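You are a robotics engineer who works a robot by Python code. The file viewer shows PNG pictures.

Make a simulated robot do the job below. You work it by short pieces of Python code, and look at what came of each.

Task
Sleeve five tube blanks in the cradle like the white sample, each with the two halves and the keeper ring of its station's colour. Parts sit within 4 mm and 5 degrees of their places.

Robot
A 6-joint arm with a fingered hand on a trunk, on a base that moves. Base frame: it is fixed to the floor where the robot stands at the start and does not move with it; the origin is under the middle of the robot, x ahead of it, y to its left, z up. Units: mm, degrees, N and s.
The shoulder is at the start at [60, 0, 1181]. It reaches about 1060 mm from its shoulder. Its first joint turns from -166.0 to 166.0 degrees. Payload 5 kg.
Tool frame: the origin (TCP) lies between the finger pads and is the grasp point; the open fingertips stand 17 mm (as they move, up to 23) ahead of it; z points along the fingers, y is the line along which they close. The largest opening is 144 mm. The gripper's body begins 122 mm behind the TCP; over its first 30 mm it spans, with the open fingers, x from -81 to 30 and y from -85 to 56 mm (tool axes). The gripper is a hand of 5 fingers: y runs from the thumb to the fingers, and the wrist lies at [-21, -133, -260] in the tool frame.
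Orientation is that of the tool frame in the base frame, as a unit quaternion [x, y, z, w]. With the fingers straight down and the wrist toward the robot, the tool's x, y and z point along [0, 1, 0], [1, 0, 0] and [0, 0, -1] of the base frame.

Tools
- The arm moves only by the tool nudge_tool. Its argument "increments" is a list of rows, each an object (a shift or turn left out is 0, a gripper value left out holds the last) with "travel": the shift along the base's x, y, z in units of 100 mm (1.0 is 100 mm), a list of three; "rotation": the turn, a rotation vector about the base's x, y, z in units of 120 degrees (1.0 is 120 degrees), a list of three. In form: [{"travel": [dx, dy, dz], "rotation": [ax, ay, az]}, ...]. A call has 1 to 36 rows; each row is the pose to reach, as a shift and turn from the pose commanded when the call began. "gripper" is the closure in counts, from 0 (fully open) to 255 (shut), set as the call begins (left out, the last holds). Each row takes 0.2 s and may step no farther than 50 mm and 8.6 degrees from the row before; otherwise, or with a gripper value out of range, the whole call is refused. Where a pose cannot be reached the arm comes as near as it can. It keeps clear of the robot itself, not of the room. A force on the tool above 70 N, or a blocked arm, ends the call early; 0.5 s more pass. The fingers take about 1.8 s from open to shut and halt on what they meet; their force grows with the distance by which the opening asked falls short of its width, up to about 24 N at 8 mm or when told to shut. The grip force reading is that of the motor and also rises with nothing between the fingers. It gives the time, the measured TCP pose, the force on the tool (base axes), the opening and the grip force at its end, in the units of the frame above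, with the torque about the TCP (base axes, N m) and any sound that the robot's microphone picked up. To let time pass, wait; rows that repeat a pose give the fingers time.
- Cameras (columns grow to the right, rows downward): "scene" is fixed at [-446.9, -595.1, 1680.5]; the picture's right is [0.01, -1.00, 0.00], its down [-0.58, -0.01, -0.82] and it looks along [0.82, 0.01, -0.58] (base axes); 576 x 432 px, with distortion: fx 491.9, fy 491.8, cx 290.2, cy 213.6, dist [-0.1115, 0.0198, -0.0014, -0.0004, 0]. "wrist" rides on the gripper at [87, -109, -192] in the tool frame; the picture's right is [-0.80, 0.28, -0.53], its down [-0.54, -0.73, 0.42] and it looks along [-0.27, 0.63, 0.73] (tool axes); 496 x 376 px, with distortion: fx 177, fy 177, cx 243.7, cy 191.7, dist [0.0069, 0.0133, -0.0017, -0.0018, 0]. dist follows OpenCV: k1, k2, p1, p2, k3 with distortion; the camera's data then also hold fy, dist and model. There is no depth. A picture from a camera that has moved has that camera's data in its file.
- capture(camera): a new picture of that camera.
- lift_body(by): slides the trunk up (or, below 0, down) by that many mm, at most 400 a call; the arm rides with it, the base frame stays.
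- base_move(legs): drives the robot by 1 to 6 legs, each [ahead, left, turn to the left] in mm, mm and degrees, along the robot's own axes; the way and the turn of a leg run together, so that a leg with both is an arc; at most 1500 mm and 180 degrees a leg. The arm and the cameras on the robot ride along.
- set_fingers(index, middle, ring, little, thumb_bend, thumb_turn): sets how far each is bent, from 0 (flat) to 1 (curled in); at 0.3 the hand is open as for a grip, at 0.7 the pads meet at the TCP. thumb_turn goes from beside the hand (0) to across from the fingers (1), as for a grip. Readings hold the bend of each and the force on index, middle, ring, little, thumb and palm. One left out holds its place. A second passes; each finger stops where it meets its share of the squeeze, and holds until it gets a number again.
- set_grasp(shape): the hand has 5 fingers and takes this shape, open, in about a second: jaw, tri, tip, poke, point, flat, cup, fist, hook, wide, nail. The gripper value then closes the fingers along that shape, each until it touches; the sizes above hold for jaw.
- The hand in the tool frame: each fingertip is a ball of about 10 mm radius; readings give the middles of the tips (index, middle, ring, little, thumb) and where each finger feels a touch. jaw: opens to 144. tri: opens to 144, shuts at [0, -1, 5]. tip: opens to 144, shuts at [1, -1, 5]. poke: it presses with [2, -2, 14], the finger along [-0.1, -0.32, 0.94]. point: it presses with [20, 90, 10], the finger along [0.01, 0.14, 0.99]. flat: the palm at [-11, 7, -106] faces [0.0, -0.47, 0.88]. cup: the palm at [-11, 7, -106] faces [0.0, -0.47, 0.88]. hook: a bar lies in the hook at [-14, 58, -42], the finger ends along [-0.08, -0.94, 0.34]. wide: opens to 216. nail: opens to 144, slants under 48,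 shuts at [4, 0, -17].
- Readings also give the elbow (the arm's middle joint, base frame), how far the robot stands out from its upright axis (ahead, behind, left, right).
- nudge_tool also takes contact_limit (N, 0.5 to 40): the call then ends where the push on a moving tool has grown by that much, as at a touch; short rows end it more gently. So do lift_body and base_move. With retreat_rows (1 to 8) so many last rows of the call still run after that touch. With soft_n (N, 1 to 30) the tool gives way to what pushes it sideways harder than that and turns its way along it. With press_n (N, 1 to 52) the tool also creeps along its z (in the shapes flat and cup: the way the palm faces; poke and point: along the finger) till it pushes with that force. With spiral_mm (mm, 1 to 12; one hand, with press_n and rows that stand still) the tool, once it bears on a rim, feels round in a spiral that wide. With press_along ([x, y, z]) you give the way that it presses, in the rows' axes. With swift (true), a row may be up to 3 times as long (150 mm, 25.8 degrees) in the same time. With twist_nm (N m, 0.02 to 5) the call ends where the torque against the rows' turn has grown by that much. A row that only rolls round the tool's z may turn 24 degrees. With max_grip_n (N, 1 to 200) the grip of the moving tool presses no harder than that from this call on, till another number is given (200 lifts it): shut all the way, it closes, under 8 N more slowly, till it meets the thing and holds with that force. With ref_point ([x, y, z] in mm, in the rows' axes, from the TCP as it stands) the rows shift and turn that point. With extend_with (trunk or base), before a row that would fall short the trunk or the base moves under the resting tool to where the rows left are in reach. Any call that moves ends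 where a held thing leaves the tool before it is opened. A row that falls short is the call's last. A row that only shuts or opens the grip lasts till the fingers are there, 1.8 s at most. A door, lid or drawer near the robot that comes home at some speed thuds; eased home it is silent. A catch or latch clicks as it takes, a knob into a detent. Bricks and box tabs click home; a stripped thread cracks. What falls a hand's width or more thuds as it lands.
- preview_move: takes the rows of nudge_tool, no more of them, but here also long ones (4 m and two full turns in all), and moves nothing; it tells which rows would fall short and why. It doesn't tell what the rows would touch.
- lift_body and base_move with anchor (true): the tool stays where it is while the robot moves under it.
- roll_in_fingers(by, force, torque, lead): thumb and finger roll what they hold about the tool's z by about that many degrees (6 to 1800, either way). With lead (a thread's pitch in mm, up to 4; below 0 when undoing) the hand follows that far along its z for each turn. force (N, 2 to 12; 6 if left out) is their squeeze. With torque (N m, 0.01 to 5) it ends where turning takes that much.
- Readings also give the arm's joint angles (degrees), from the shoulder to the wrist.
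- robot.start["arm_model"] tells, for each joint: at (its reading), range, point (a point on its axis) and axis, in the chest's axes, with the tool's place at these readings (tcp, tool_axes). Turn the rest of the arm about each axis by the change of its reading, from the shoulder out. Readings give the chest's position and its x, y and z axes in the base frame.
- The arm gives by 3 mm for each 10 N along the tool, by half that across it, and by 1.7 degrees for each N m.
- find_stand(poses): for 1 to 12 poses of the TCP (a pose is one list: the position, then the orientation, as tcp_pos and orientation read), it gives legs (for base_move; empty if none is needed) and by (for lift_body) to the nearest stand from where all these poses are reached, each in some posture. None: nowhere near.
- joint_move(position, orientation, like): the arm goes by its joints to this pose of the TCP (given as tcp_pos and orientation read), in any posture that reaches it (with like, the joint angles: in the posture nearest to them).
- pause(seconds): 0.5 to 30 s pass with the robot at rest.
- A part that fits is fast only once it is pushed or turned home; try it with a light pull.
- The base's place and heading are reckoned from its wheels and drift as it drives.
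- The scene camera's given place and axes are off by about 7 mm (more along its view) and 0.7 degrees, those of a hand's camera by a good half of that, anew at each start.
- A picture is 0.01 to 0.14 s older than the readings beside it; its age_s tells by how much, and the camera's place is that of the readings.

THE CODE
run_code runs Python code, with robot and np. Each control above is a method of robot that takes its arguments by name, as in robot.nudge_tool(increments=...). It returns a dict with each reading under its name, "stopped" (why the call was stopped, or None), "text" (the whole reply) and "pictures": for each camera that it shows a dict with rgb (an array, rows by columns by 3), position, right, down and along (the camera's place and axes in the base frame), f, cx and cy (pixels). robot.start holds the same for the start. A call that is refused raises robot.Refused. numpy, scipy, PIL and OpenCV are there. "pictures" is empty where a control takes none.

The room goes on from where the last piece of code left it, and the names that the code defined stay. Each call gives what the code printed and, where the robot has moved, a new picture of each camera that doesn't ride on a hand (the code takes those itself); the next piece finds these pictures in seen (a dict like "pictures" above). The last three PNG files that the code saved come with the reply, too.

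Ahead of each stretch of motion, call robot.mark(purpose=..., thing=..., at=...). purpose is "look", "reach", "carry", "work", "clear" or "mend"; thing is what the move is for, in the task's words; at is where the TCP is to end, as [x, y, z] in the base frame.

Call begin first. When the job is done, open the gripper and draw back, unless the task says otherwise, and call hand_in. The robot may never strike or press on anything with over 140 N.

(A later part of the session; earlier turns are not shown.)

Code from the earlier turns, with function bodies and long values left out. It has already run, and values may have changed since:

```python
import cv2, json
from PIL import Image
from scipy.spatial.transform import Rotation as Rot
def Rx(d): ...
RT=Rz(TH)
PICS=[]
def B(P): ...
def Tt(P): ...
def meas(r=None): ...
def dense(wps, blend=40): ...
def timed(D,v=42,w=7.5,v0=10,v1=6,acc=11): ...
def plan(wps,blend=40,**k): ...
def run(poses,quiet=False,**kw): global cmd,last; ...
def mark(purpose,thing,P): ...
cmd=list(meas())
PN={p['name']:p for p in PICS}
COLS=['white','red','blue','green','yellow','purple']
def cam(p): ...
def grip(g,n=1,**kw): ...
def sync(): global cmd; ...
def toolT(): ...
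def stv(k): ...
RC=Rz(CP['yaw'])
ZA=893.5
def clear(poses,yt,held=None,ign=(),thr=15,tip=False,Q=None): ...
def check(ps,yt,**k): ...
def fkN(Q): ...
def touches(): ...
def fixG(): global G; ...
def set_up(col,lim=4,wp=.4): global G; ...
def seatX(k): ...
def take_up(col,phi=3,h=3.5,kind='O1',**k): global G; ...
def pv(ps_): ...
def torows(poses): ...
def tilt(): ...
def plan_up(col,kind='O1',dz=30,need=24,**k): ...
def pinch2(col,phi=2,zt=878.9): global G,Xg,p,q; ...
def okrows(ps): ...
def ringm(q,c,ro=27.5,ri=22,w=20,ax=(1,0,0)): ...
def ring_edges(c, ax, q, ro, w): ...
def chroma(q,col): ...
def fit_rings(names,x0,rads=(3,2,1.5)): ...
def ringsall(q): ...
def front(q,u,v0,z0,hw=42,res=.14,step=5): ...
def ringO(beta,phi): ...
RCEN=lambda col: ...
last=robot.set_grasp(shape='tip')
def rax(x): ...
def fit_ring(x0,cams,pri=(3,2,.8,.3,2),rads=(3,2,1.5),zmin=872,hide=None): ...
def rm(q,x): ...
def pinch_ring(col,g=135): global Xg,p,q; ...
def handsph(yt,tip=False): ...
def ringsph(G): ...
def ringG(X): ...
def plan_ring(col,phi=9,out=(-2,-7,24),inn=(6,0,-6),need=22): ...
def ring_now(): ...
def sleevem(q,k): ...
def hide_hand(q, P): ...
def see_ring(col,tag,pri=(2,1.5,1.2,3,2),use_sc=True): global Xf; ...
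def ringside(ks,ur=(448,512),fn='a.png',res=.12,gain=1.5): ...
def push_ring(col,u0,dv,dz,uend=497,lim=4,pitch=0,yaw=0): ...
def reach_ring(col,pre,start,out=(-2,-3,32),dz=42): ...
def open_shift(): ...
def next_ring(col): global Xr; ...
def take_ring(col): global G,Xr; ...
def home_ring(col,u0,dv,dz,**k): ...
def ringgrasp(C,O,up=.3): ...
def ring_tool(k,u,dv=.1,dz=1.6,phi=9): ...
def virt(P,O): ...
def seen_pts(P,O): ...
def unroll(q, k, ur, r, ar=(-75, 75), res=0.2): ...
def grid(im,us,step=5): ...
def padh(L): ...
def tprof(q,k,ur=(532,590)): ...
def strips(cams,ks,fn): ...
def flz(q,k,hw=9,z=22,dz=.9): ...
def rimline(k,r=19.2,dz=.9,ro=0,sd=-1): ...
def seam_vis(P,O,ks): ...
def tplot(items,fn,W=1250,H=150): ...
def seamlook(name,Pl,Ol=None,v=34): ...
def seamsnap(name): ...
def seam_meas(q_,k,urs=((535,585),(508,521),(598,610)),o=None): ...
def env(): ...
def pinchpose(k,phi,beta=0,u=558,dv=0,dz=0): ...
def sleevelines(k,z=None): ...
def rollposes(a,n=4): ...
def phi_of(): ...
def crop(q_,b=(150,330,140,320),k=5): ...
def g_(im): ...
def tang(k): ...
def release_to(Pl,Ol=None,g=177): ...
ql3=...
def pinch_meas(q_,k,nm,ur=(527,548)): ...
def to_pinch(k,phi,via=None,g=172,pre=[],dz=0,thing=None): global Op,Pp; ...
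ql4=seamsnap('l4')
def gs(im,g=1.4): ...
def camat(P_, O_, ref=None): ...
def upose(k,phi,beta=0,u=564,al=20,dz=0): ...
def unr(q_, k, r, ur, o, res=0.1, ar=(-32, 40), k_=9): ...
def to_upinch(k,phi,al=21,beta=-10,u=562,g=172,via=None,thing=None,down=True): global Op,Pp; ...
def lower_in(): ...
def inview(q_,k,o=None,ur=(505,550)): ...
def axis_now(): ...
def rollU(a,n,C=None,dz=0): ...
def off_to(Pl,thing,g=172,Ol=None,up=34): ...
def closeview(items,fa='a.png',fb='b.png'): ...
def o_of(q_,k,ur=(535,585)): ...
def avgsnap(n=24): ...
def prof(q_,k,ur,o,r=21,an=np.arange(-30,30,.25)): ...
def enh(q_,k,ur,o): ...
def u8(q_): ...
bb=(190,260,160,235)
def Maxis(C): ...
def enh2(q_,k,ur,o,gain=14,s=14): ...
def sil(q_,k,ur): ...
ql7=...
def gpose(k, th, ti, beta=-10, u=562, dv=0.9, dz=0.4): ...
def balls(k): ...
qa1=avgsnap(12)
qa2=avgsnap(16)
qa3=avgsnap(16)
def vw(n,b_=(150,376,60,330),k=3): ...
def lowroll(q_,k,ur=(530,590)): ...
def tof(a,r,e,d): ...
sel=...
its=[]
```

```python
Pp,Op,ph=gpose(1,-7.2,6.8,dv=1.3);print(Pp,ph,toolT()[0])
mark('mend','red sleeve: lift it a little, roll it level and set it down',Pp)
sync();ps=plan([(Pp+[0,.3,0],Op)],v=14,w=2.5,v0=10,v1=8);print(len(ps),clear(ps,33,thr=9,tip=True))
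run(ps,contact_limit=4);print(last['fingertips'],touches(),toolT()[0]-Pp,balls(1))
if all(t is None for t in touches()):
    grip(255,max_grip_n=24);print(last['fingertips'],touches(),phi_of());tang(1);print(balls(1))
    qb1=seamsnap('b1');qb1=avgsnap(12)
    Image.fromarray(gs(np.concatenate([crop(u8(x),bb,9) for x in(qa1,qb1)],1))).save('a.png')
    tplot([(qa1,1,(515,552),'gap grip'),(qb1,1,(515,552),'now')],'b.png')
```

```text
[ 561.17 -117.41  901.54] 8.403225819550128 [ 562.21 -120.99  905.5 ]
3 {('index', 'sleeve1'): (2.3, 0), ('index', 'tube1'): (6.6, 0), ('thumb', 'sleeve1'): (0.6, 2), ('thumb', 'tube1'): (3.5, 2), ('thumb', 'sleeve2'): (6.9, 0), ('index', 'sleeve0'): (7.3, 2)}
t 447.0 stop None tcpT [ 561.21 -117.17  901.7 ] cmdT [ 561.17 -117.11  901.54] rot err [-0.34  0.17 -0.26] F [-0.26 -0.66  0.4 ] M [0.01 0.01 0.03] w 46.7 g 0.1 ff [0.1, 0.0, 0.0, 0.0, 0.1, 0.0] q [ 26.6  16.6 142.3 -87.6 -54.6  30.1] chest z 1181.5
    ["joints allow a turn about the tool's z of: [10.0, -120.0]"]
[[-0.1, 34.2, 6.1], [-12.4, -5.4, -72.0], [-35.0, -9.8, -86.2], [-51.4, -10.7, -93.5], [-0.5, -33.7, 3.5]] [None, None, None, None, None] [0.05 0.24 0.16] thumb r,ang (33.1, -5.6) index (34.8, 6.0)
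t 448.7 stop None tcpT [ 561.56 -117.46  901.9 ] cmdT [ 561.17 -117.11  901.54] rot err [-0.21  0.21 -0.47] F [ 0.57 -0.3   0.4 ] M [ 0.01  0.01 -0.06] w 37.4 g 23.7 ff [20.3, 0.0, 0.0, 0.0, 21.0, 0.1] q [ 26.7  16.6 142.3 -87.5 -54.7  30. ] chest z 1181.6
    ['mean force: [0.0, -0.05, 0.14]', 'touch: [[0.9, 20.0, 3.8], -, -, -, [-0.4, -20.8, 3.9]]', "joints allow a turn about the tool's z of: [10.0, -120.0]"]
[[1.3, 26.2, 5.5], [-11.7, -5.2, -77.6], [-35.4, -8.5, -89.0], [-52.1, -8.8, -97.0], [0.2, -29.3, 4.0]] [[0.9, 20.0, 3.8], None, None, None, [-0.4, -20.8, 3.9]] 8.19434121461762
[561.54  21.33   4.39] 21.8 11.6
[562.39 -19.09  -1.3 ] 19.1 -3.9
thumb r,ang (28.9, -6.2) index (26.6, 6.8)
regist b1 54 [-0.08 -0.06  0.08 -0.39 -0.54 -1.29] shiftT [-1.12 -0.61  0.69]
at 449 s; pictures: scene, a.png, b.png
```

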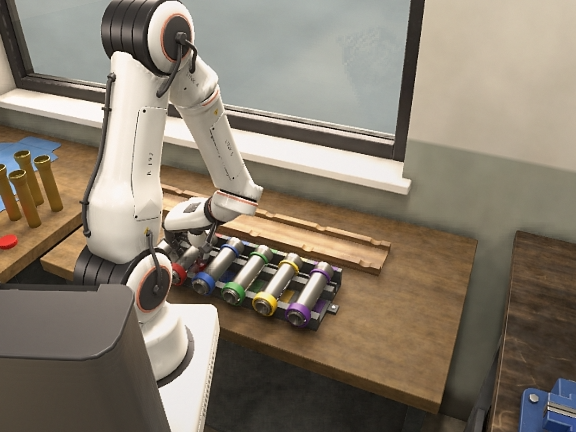

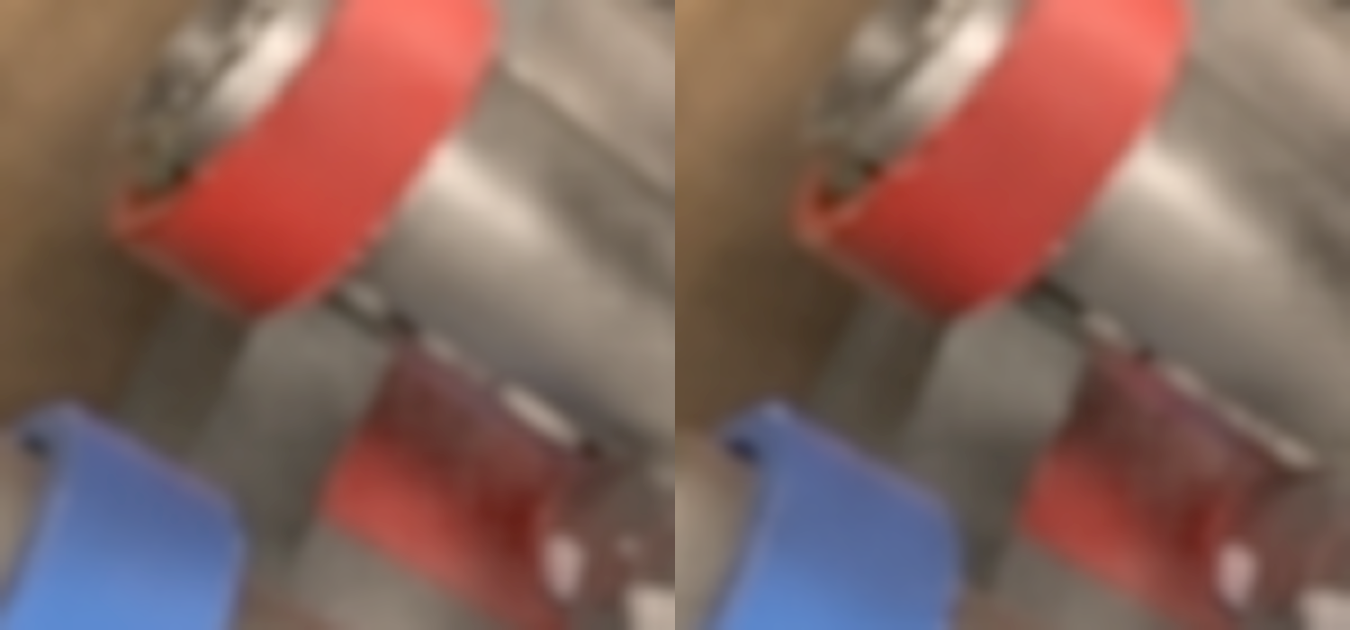

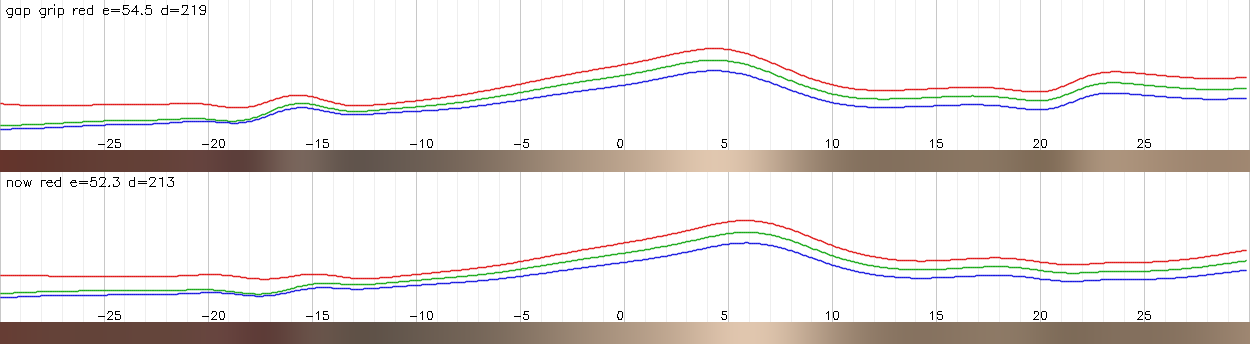

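```python
sync();Pz0,Rz0=toolT()
ps=[(B(Pz0+[0,0,h]),cmd[1].copy()) for h in(1.7,3.5,3.5,3.5)]
run(ps)
print(last['fingertips'],touches(),toolT()[0]-Pz0)
qb2=seamsnap('b2');qb2=avgsnap(12)
Image.fromarray(gs(np.concatenate([crop(u8(x),bb,9) for x in(qb1,qb2)],1))).save('a.png')
def shift(a,b_,box):
    A_=a['rgb'][box[0]:box[1],box[2]:box[3]].astype(np.float32);B_=b_['rgb'][box[0]:box[1],box[2]:box[3]].astype(np.float32)
    A_=A_.mean(2);B_=B_.mean(2);W_=np.eye(2,3,dtype=np.float32)
    try: cv2.findTransformECC(A_,B_,W_,cv2.MOTION_TRANSLATION,(3,100,1e-6),None,1)
    except Exception as e: return None
    return W_[:,2].round(2)
print('red ring',shift(qb1,qb2,(192,224,174,200)),'blue ring',shift(qb1,qb2,(236,275,135,180)),'white ring',shift(qb1,qb2,(160,185,190,215)))
```

```text
t 449.7 stop None tcpT [ 560.7  -116.74  902.5 ] cmdT [ 561.56 -117.46  905.4 ] rot err [-0.13 -0.04  0.21] F [-0.94 -0.84 -5.  ] M [ 0.01  0.02 -0.01] w 36.3 g 23.7 ff [19.9, 0.0, 0.0, 0.0, 21.4, 0.0] q [ 26.6  16.4 142.3 -87.8 -54.8  30.4] chest z 1181.5
    ['mean force: [-1.27, -0.58, -5.93]', 'touch: [[0.4, 19.3, 3.8], -, -, -, [-0.1, -20.0, 4.7]]', "joints allow a turn about the tool's z of: [10.0, -120.0]"]
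[[0.1, 26.3, 5.3], [-12.2, -2.8, -83.8], [-36.2, -7.1, -93.4], [-53.7, -7.6, -100.1], [0.2, -29.3, 4.0]] [[0.4, 19.3, 3.8], None, None, None, [-0.1, -20.0, 4.7]] [-0.85  0.72  0.6 ]
regist b2 60 [-0.06 -0.1   0.09 -0.24 -1.75 -0.01] shiftT [-1.22  1.15  0.58]
red ring [-0.17  0.7 ] blue ring [-0.55  0.24] white ring [-0.1   0.61]
at 450 s; pictures: scene, a.png
```

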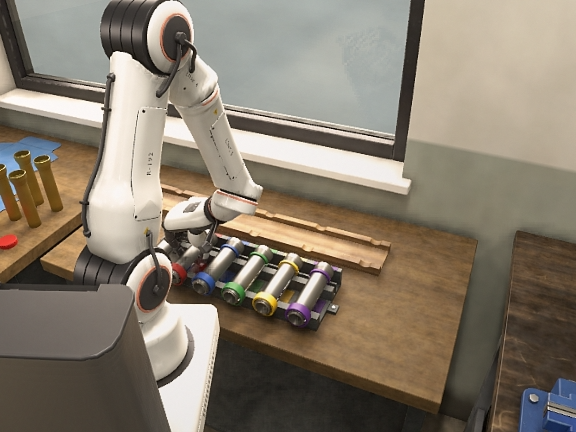

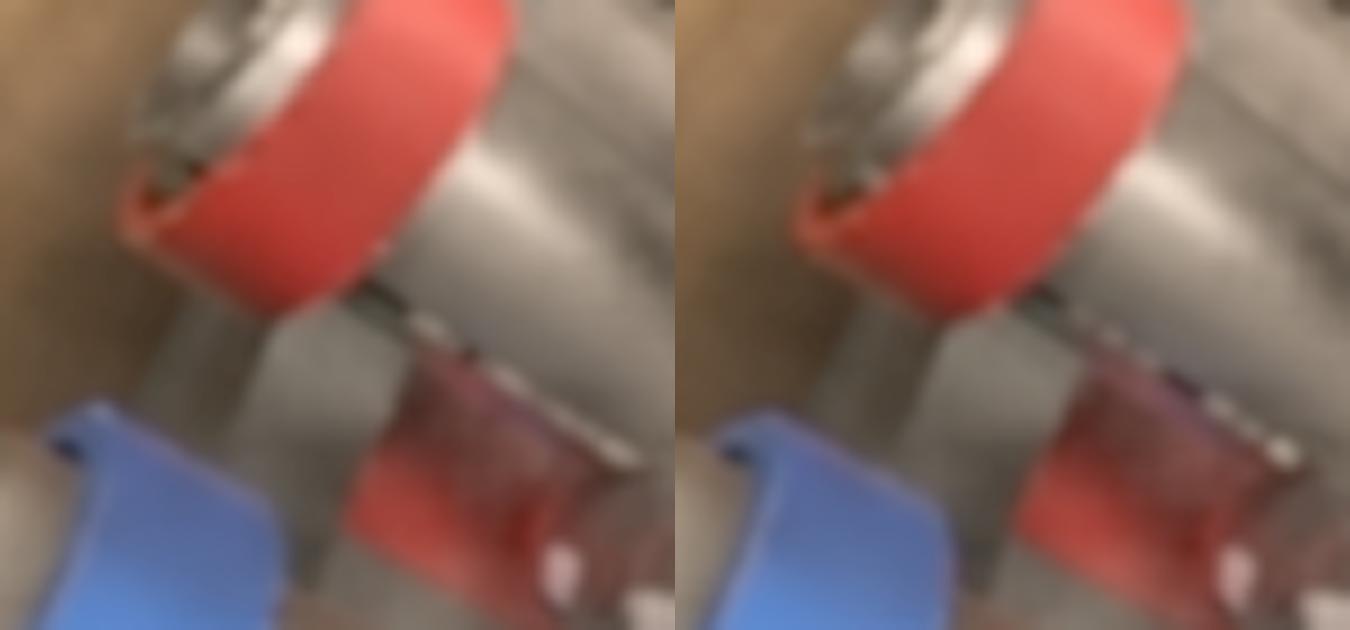

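```python
ps=[(B(Pz0+[0,0,h]),cmd[1].copy()) for h in(5.5,5.5,5.5)]
run(ps)
print(last['fingertips'],touches(),toolT()[0]-Pz0)
qb3=seamsnap('b3');qb3=avgsnap(12)
b3=(150,300,130,290)
Image.fromarray(gs(np.concatenate([crop(u8(x),bb,9) for x in(qb1,qb3)],1))).save('a.png')
print('red ring',shift(qb1,qb3,(192,224,174,200)),'blue ring',shift(qb1,qb3,(236,275,135,180)),'white ring',shift(qb1,qb3,(160,185,190,215)))
tplot([(qb1,1,(515,552),'grip'),(qb2,1,(515,552),'lift1'),(qb3,1,(515,552),'lift2'),(qb1,1,(495,508),'grip'),(qb3,1,(495,508),'lift2')],'b.png')
```

```text
t 450.4 stop None tcpT [ 560.86 -117.1   904.  ] cmdT [ 561.56 -117.46  907.4 ] rot err [-0.13 -0.04  0.21] F [-0.17 -0.62 -7.6 ] M [0.02 0.01 0.07] w 36.3 g 24.2 ff [19.7, 0.1, 0.0, 0.1, 20.7, 0.0] q [ 26.6  16.  142.4 -88.1 -54.9  30.8] chest z 1181.5
    ['mean force: [-0.36, -0.53, -7.09]', 'touch: [[-0.4, 20.1, 4.3], -, -, -, [-0.4, -20.6, 4.8]]', "joints allow a turn about the tool's z of: [10.0, -120.0]"]
[[0.1, 26.3, 5.3], [-12.2, -2.8, -83.8], [-36.2, -7.1, -93.4], [-53.7, -7.6, -100.1], [0.2, -29.3, 4.0]] [[-0.4, 20.1, 4.3], None, None, None, [-0.4, -20.6, 4.8]] [-0.7   0.35  2.1 ]
regist b3 58 [ 0.   -0.09  0.02 -1.   -0.32 -0.07] shiftT [-0.91  0.   -0.53]
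red ring [-1.72  1.21] blue ring [-1.16  0.8 ] white ring [-0.64  1.42]
at 450 s; pictures: scene, a.png, b.png
```

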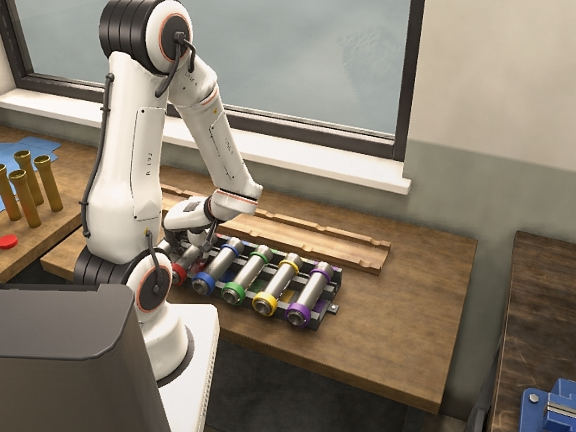

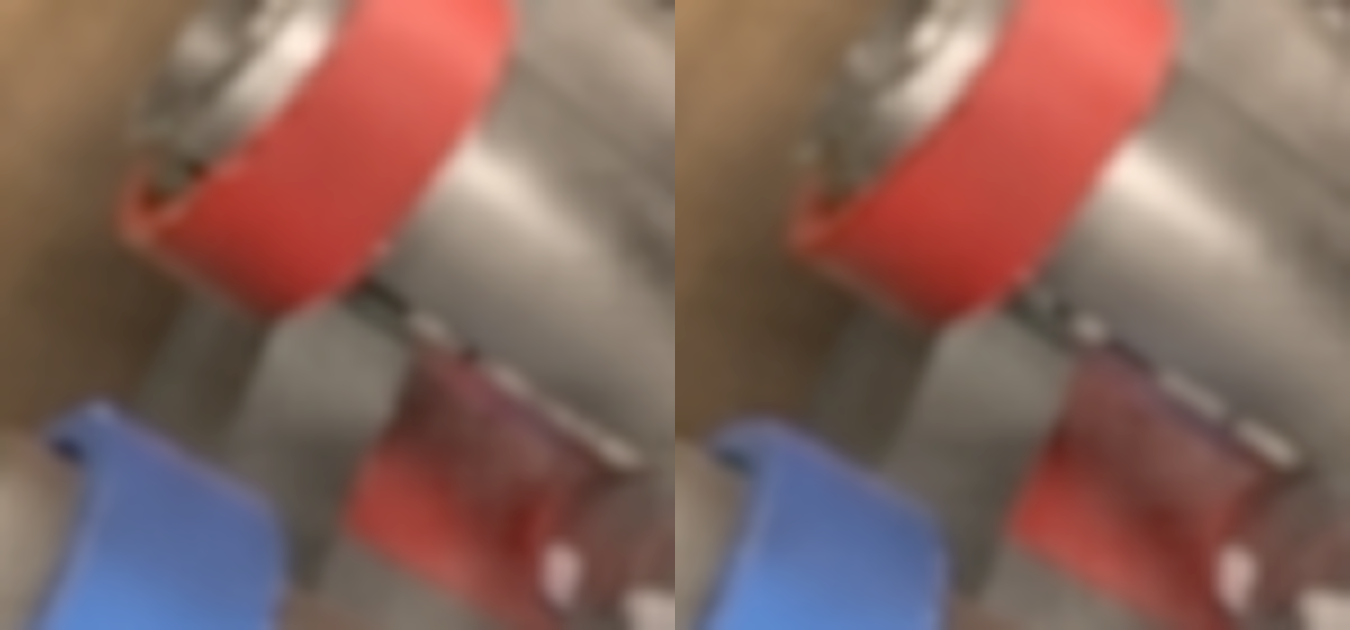

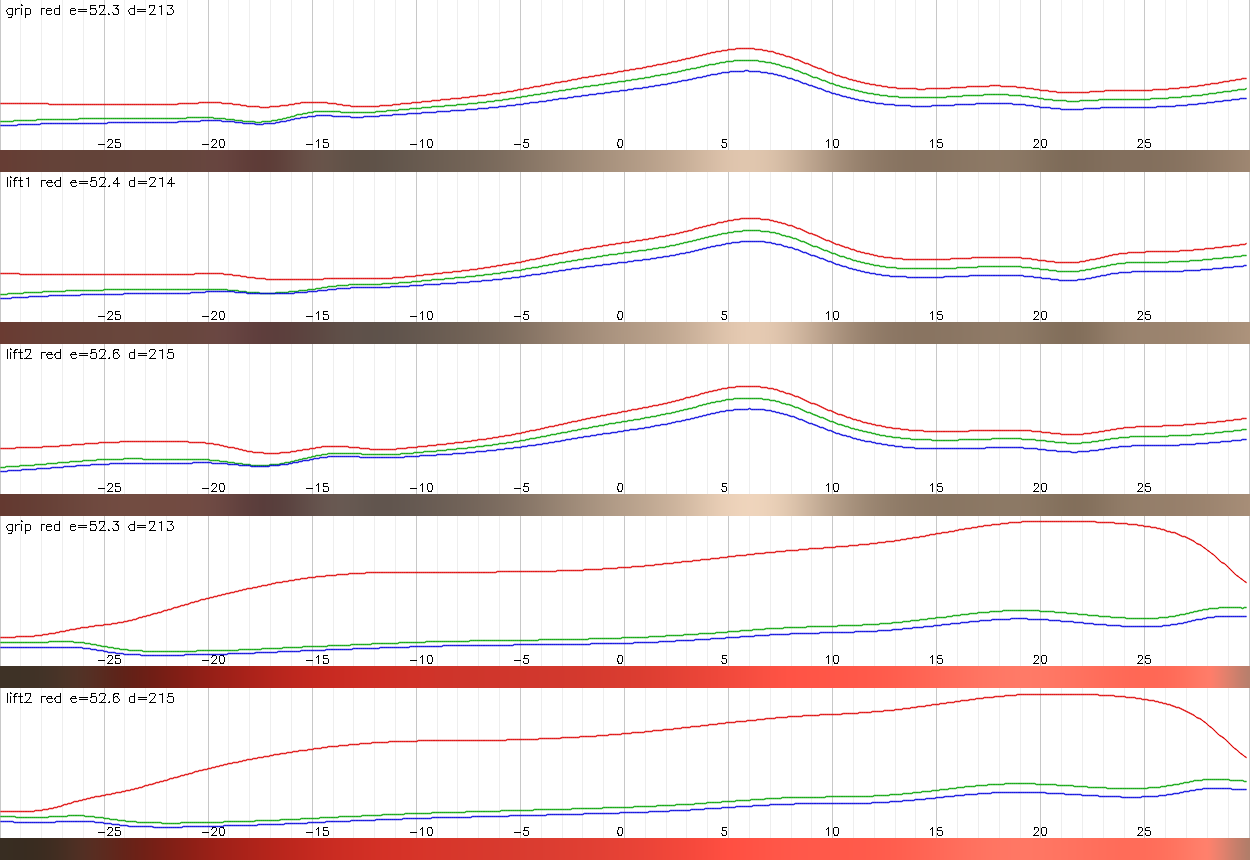

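```python
P_,R_=toolT();t=touches();Cc=P_+R_@((np.array(t[0])+np.array(t[4]))/2)
off=cmd[0]-meas()[0]
f0=phi_of()
# rows relative to the commanded pose, so that the load stays as it is
ax=RC@np.array([1.,0,0]);Pc=Tt(cmd[0]);Rc=RT.T@cmd[1];C2=Cc+(Pc-P_);ps=[]
for a in(1.6,3.2,4.8,6.3,6.3,6.3):
    Rr=Rot.from_rotvec(ax*np.radians(a)).as_matrix();ps.append((B(C2+Rr@(Pc-C2)),RT@Rr@Rc))
run(ps,twist_nm=.35)
print(phi_of()-f0,last['fingertips'],touches(),Maxis(Cc));print(balls(1))
qb4=seamsnap('b4');qb4=avgsnap(12)
Image.fromarray(gs(np.concatenate([crop(u8(x),bb,9) for x in(qb3,qb4)],1))).save('a.png')
tplot([(qb3,1,(515,552),'lift2'),(qb4,1,(515,552),'rolled'),(qa2,1,(515,552),'rolled in seat'),(qa3,1,(515,552),'+5.3 state')],'b.png')
```

```text
t 451.7 stop None tcpT [ 561.33 -117.45  904.1 ] cmdT [ 561.56 -117.94  907.33] rot err [-0.09 -0.14  0.51] F [-0.6  -0.37 -7.  ] M [0.02 0.03 0.06] w 36.3 g 24.2 ff [19.5, 0.0, 0.1, 0.0, 21.3, 0.0] q [ 31.2  20.2 141.3 -84.6 -63.2  28.1] chest z 1181.5
    ['mean force: [-0.23, -0.27, -7.14]', 'touch: [[-0.3, 20.3, 4.0], -, -, -, [0.1, -22.5, 5.4]]', "joints allow a turn about the tool's z of: [10.0, -130.0]"]
6.334708999789612 [[0.1, 26.3, 5.3], [-12.2, -2.8, -83.8], [-36.2, -7.1, -93.4], [-53.7, -7.6, -100.1], [0.4, -29.5, 4.6]] [[-0.3, 20.3, 4.0], None, None, None, [0.1, -22.5, 5.4]] 0.02623282263395266
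thumb r,ang (28.1, -9.4) index (27.8, 18.1)
regist b4 47 [ 0.03  0.03 -0.01  0.94 -0.32 -0.17] shiftT [0.39 0.16 0.92]
at 452 s; pictures: scene, a.png, b.png
```

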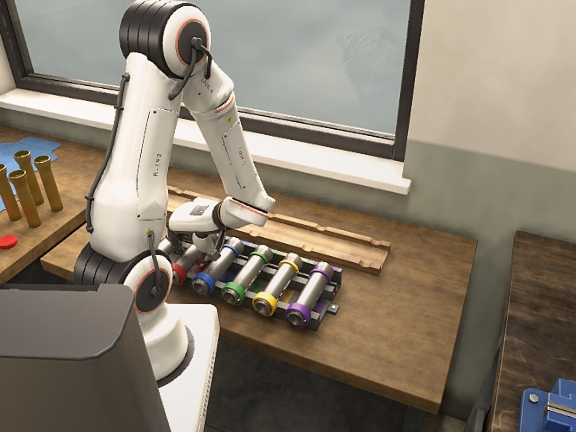

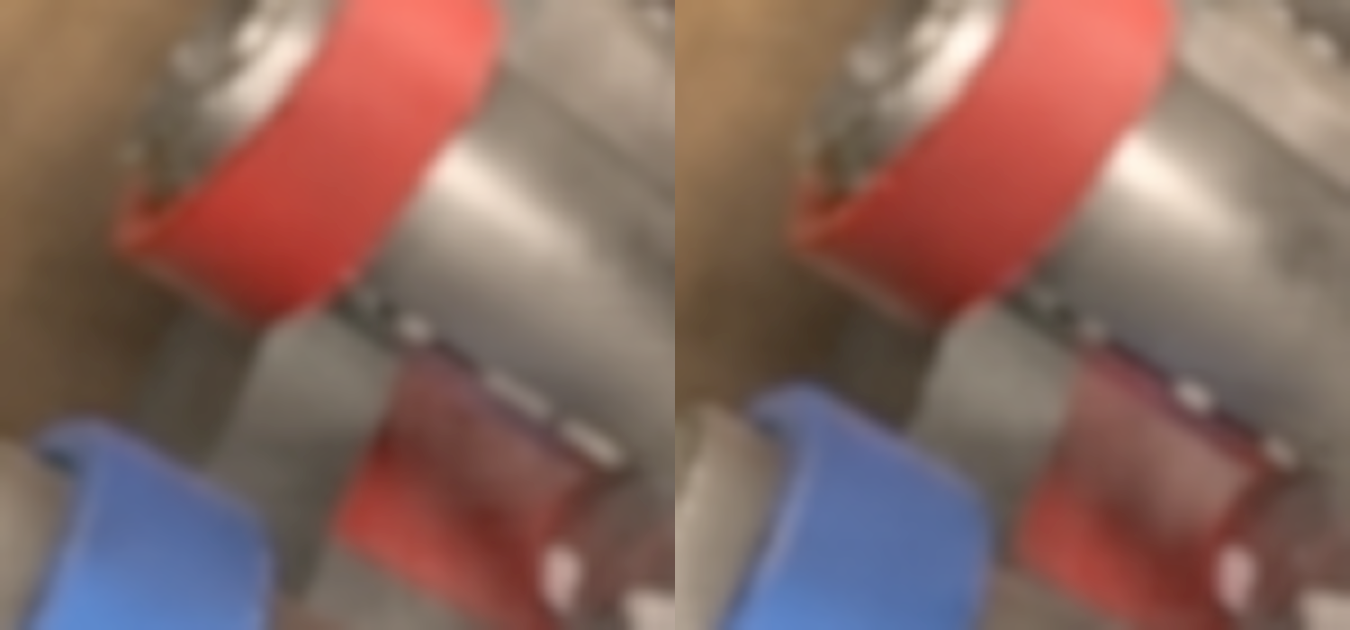

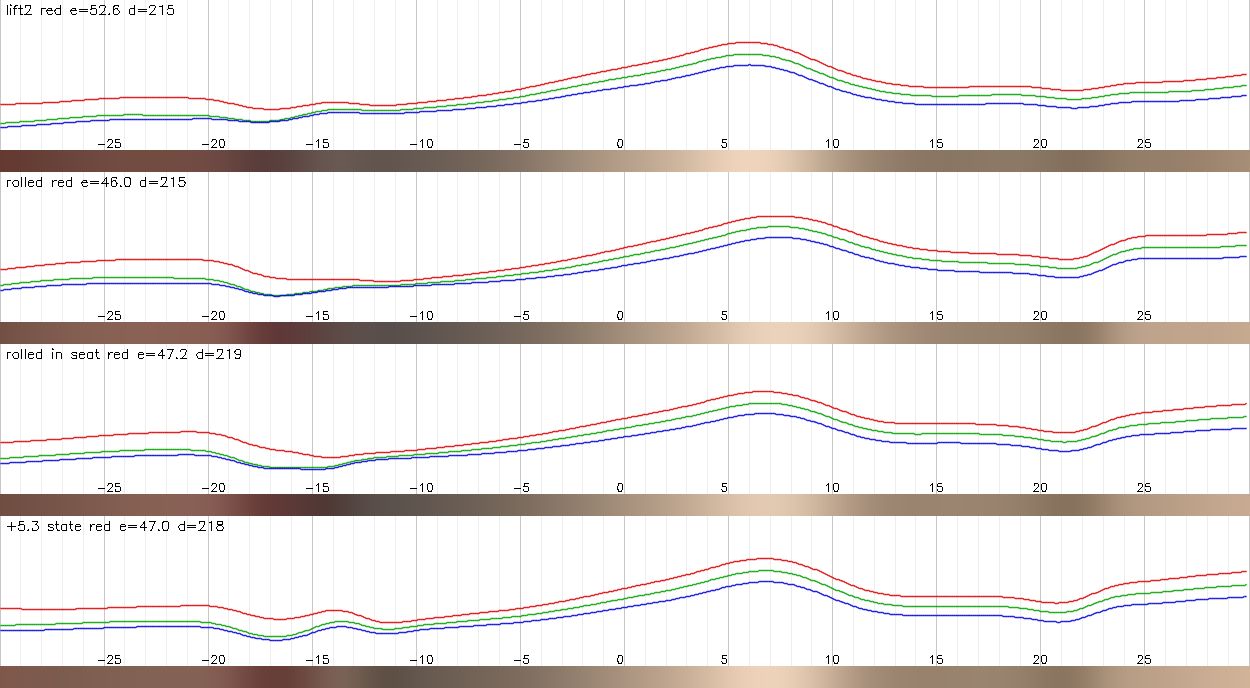

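```python
Pc=Tt(cmd[0])
ps=[(B(Pc-[0,0,h]),cmd[1].copy()) for h in(2,4,5.6,5.6,5.6)]
run(ps)
P_,R_=toolT();Cc=P_+R_@np.array([0,-1,4.5])
print(last['fingertips'],touches(),Maxis(Cc));print(balls(1))
qb5=seamsnap('b5');qb5=avgsnap(12)
Image.fromarray(gs(np.concatenate([crop(u8(x),bb,9) for x in(qb4,qb5)],1))).save('a.png')
tplot([(qb4,1,(515,552),'rolled'),(qb5,1,(515,552),'set down'),(qa2,1,(515,552),'rolled in seat'),(qa3,1,(515,552),'+5.3 state')],'b.png')
```

```text
t 452.8 stop None tcpT [ 561.19 -118.38  901.3 ] cmdT [ 561.56 -117.94  901.73] rot err [-0.09 -0.14  0.51] F [-0.01 -0.22  2.1 ] M [-0.03 -0.    0.  ] w 36.5 g 23.8 ff [22.7, 0.1, 0.0, 0.0, 22.2, 0.0] q [ 31.2  20.7 141.2 -84.3 -63.   27.5] chest z 1181.6
    ['mean force: [0.66, -0.02, 2.17]', 'touch: [[-0.1, 19.5, 3.8], -, -, -, [0.4, -20.9, 3.6]]', "joints allow a turn about the tool's z of: [10.0, -130.0]"]
[[-0.3, 26.8, 4.6], [-12.2, -2.8, -83.8], [-36.2, -7.1, -93.4], [-53.7, -7.6, -100.1], [-0.4, -29.2, 4.3]] [[-0.1, 19.5, 3.8], None, None, None, [0.4, -20.9, 3.6]] -0.0307736031405438
thumb r,ang (29.3, -13.6) index (26.7, 14.6)
regist b5 46 [ 0.05 -0.01  0.02  0.18 -0.13  0.09] shiftT [0.09 0.17 0.15]
at 453 s; pictures: scene, a.png, b.png
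```

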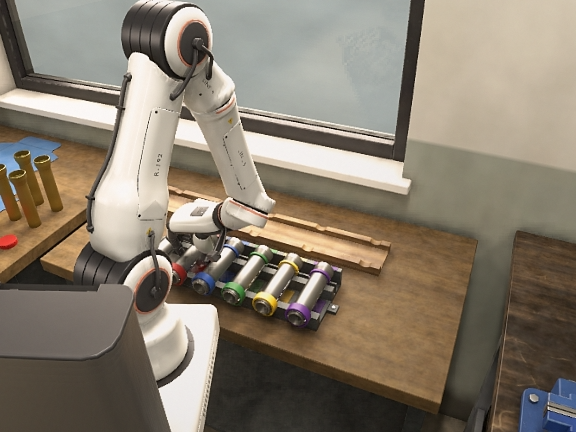

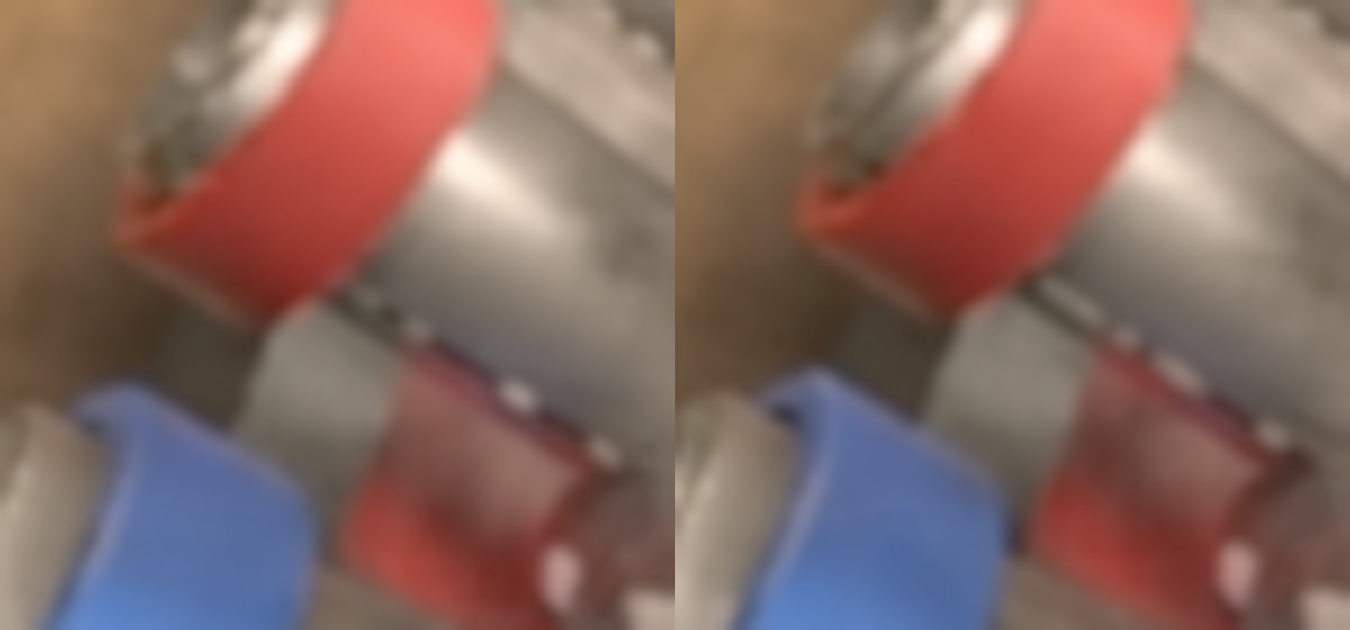

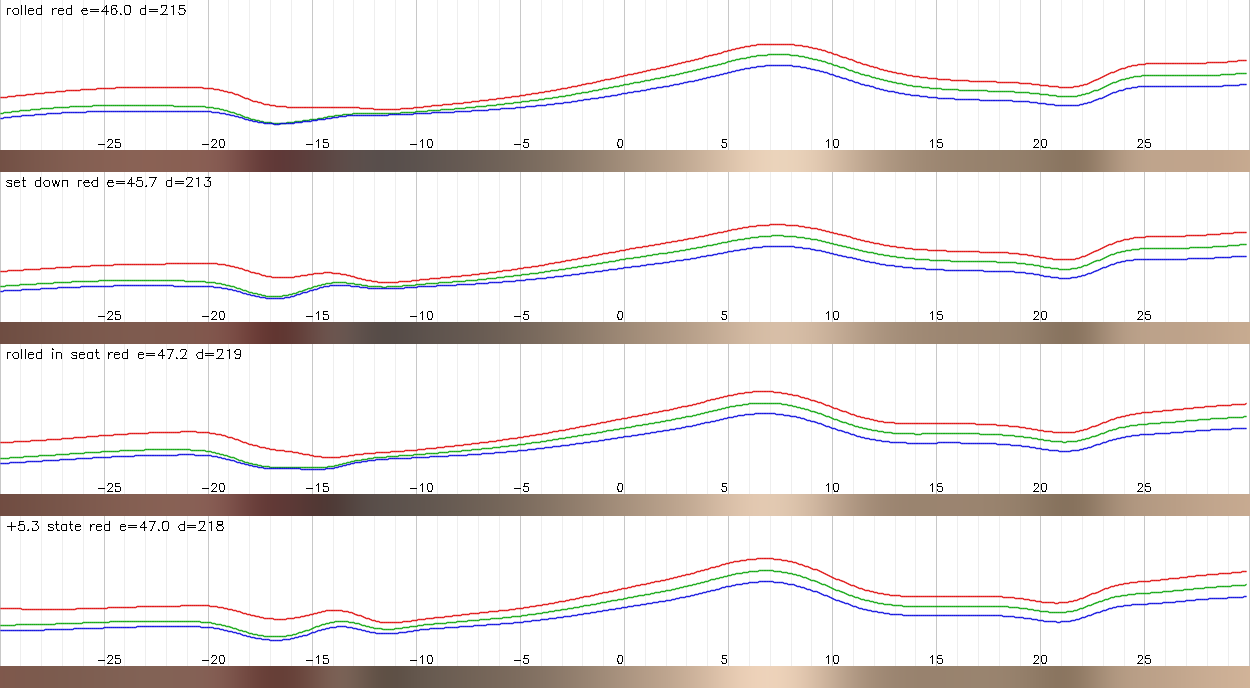

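```python
Pl=[632,stv(1)+47,982]
mark('clear','red sleeve',Pl)
Pc=Tt(cmd[0]);run([(B(Pc+[0,0,.7]),cmd[1].copy())]*2,gripper=255,max_grip_n=3)
print(last['fingertips'],touches())
qb6=seamsnap('b6');qb6=avgsnap(12)
grip(179);print(last['fingertips'],touches(),balls(1))
qb7=seamsnap('b7');qb7=avgsnap(12)
Image.fromarray(gs(np.concatenate([crop(u8(x),bb,7) for x in(qb5,qb6,qb7)],1))).save('a.png')
tplot([(qb5,1,(515,552),'set down'),(qb6,1,(515,552),'eased'),(qb7,1,(515,552),'open'),(qa3,1,(515,552),'+5.3 state')],'b.png')
for x in(qb5,qb6,qb7,qa3): print(sil(x,1,(530,550)))
```

```text
t 453.7 stop None tcpT [ 560.62 -117.32  901.7 ] cmdT [ 561.56 -117.94  902.43] rot err [-0.07 -0.13  0.38] F [-0.29 -0.34  0.4 ] M [-0.05  0.02  0.01] w 36.5 g 2.7 ff [2.2, 0.1, 0.0, 0.0, 2.9, 0.0] q [ 31.1  20.6 141.4 -84.3 -62.9  27.5] chest z 1181.5
    ['touch: [[-0.2, 21.3, 5.2], -, -, -, [-1.3, -20.5, 4.7]]', "joints allow a turn about the tool's z of: [10.0, -130.0]"]
[[0.3, 28.8, 6.5], [-12.3, -3.0, -82.5], [-36.2, -7.1, -93.4], [-53.7, -7.6, -100.1], [-1.4, -30.4, 4.0]] [[-0.2, 21.3, 5.2], None, None, None, [-1.3, -20.5, 4.7]]
regist b6 45 [ 0.02 -0.04 -0.02 -0.2  -0.75 -1.22] shiftT [-1.08 -0.48  0.83]
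t 455.1 stop None tcpT [ 561.   -116.93  901.3 ] cmdT [ 561.56 -117.94  902.43] rot err [-0.07 -0.13  0.38] F [ 0.44 -1.01  0.7 ] M [ 0.    0.   -0.01] w 41.3 g 0.0 ff [0.1, 0.1, 0.0, 0.1, 0.3, 0.0] q [ 31.1  20.7 141.3 -84.2 -63.   27.5] chest z 1181.6
    ['mean force: [-0.3, -0.61, 0.33]', 'touch: [-, -, -, -, [0.0, -57.7, -22.1]]', "joints allow a turn about the tool's z of: [10.0, -130.0]"]
[[1.6, 31.2, 5.8], [-12.5, -4.8, -77.0], [-35.8, -7.9, -87.5], [-51.5, -10.0, -95.8], [-1.0, -32.6, 4.0]] [None, None, None, None, [0.0, -57.7, -22.1]] thumb r,ang (31.3, -13.6) index (32.5, 11.3)
regist b7 43 [-0.01  0.06  0.03  0.16 -1.23 -0.31] shiftT [-0.75  0.55  0.87]
(np.float64(22.8), np.float64(-18.5))
(np.float64(23.0), np.float64(-18.3))
(np.float64(22.6), np.float64(-18.8))
(np.float64(22.5), np.float64(-18.7))
at 457 s; pictures: scene, a.png, b.png
```

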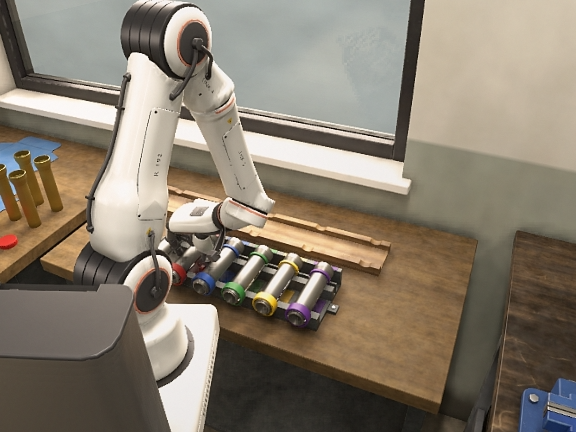

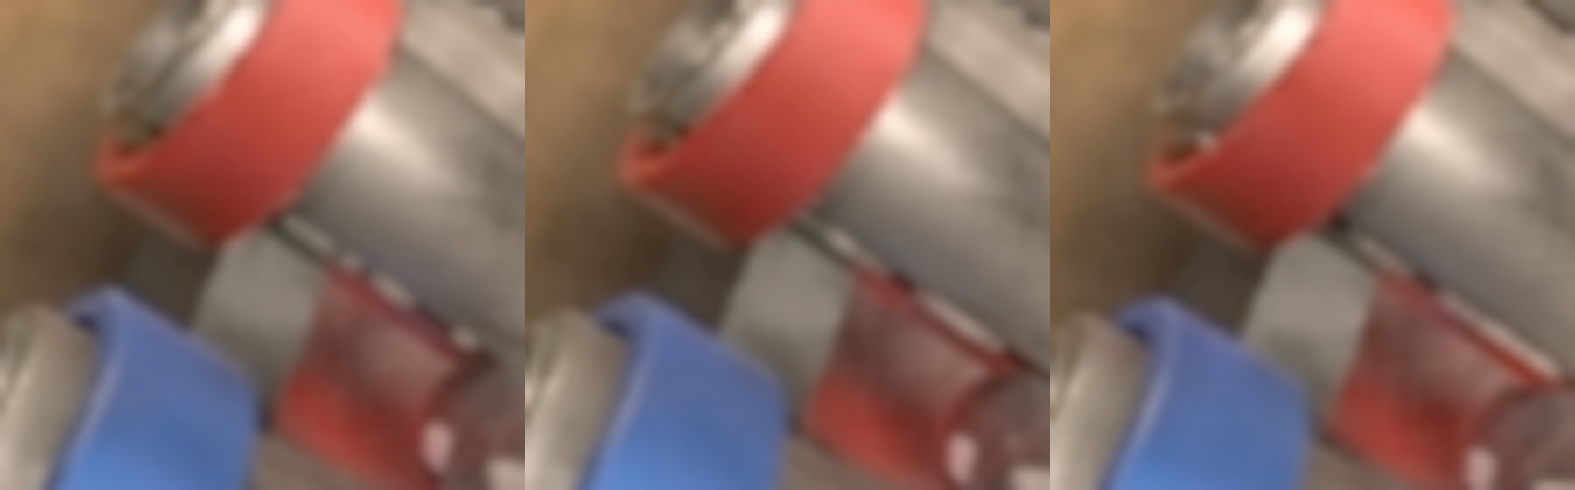

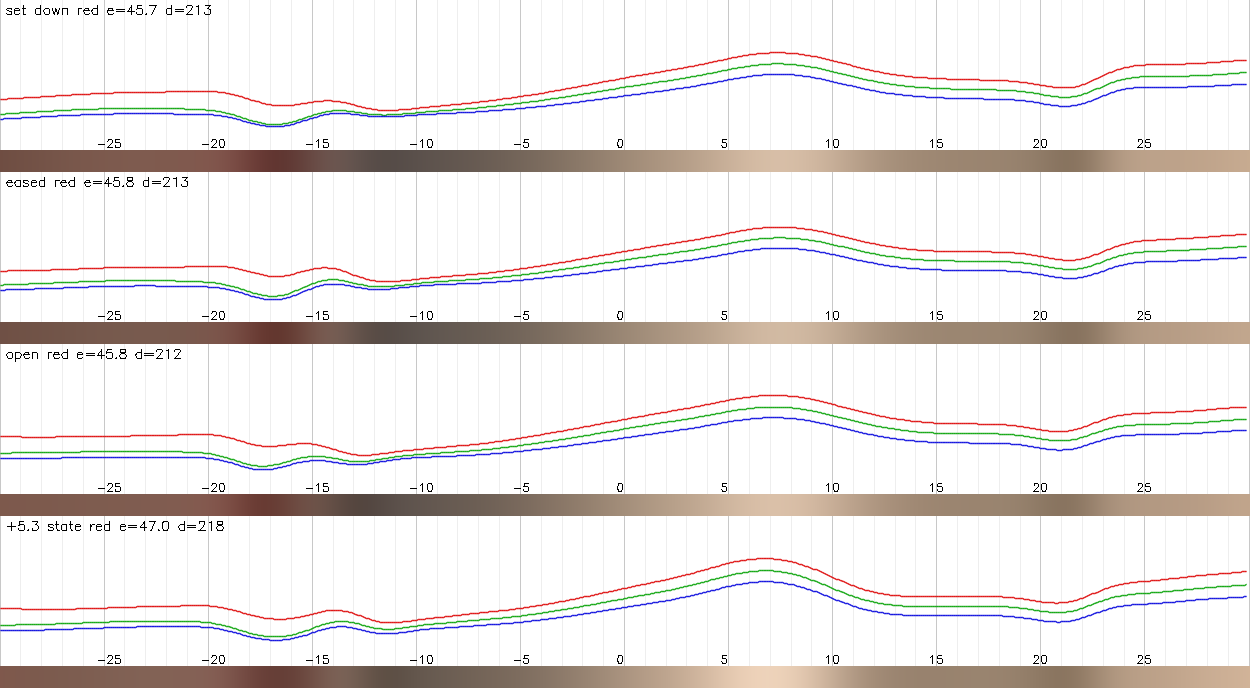

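```python
sync();P_,R_=toolT();Tb=P_+R_@np.array([0,-32.6,4.])
def about(a,d): Rr=Rx(a);return Tb+Rr@(P_-Tb)+np.array(d),Rr@R_
pre=[about(-1,[0,-.8,2.5]),about(-2.5,[0,-2.2,8])]
P3,R3=about(-3,[0,-8,42])
Pl=[647,stv(2)+51,986]
ps=[(B(p_),RT@r_) for p_,r_ in pre]+timed(dense([(B(pre[1][0]),RT@pre[1][1]),(B(P3),RT@R3,14),(B(np.array(Pl,float)),RT@ringO(-2,42))],40),v=32,w=6.5,v0=12,v1=6)
check(ps,32,thr=8,tip=True);assert okrows(ps)
mark('clear','red sleeve',Pl);run(ps)
ql8=seamsnap('l8')
for k in(2,1,0): seam_meas(ql8,k)
closeview([(ql3,2,2.0),(ql8,2,sum(sil(ql8,2,(535,585)))/2),(ql8,1,sum(sil(ql8,1,(535,585)))/2),(ql7,0,1.95)])
tplot([(ql8,2,(535,585),'now'),(ql3,2,(535,585),'ref'),(ql8,1,(535,585),'now'),(ql3,1,(535,585),'+5.3'),(ql4,2,(535,585),'ref'),(ql7,0,(535,585),'sample')],'b.png')
```

```text
rows 11 ok True min [  30.   13.  115.  -91. -107.   28.] max [ 43.  38. 142. -76. -60.  58.] maxstep [4. 5. 5. 3. 9. 5.]
   {('index', 'sleeve1'): (3.4, 0), ('index', 'tube1'): (7.7, 0), ('thumb', 'sleeve1'): (-0.9, 0), ('thumb', 'tube1'): (1.9, 0), ('thumb', 'sleeve2'): (7.9, 0)}
every row is in reach 11
t 459.2 stop None tcpT [ 645.81 -148.24  985.1 ] cmdT [ 647.   -147.44  986.  ] rot err [0.17 0.08 0.09] F [ 0.78 -0.54  0.1 ] M [0.01 0.01 0.03] w 42.4 g 0.0 ff [0.1, 0.0, 0.1, 0.1, 0.0, 0.0] q [  42.5   37.6  115.2  -76.2 -106.8   58.3] chest z 1181.4
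    ["joints allow a turn about the tool's z of: [90.0, -210.0]"]
regist l8 101 [-0.02 -0.01  0.1  -0.08  0.61 -0.77] shiftT [ 0.04 -0.88 -0.44]
blue   e45.4 top 22.9 bot -19.5 o 1.70  [upper edge,dip,rim,lower edge] [[6.5, -2.5, -7.8, -20.3], [4.4, -2.9, -7.3, -20.3], [6.2, -2.9, -7.3, -22.0]]
red    e34.0 top 24.1 bot -19.2 o 2.45  [upper edge,dip,rim,lower edge] [[6.6, 3.0, -5.5, -5.8], [6.6, 3.0, -5.1, -5.5], [7.2, 3.9, -4.4, -4.8]]
white  e26.9 top 24.1 bot -21.5 o 1.30  [upper edge,dip,rim,lower edge] [[10.1, 6.3, -3.9, -4.2], [10.7, 6.9, -0.6, -0.9], [9.6, 5.8, -0.3, -0.6]]
at 459 s; pictures: scene, a.png, b.png
```

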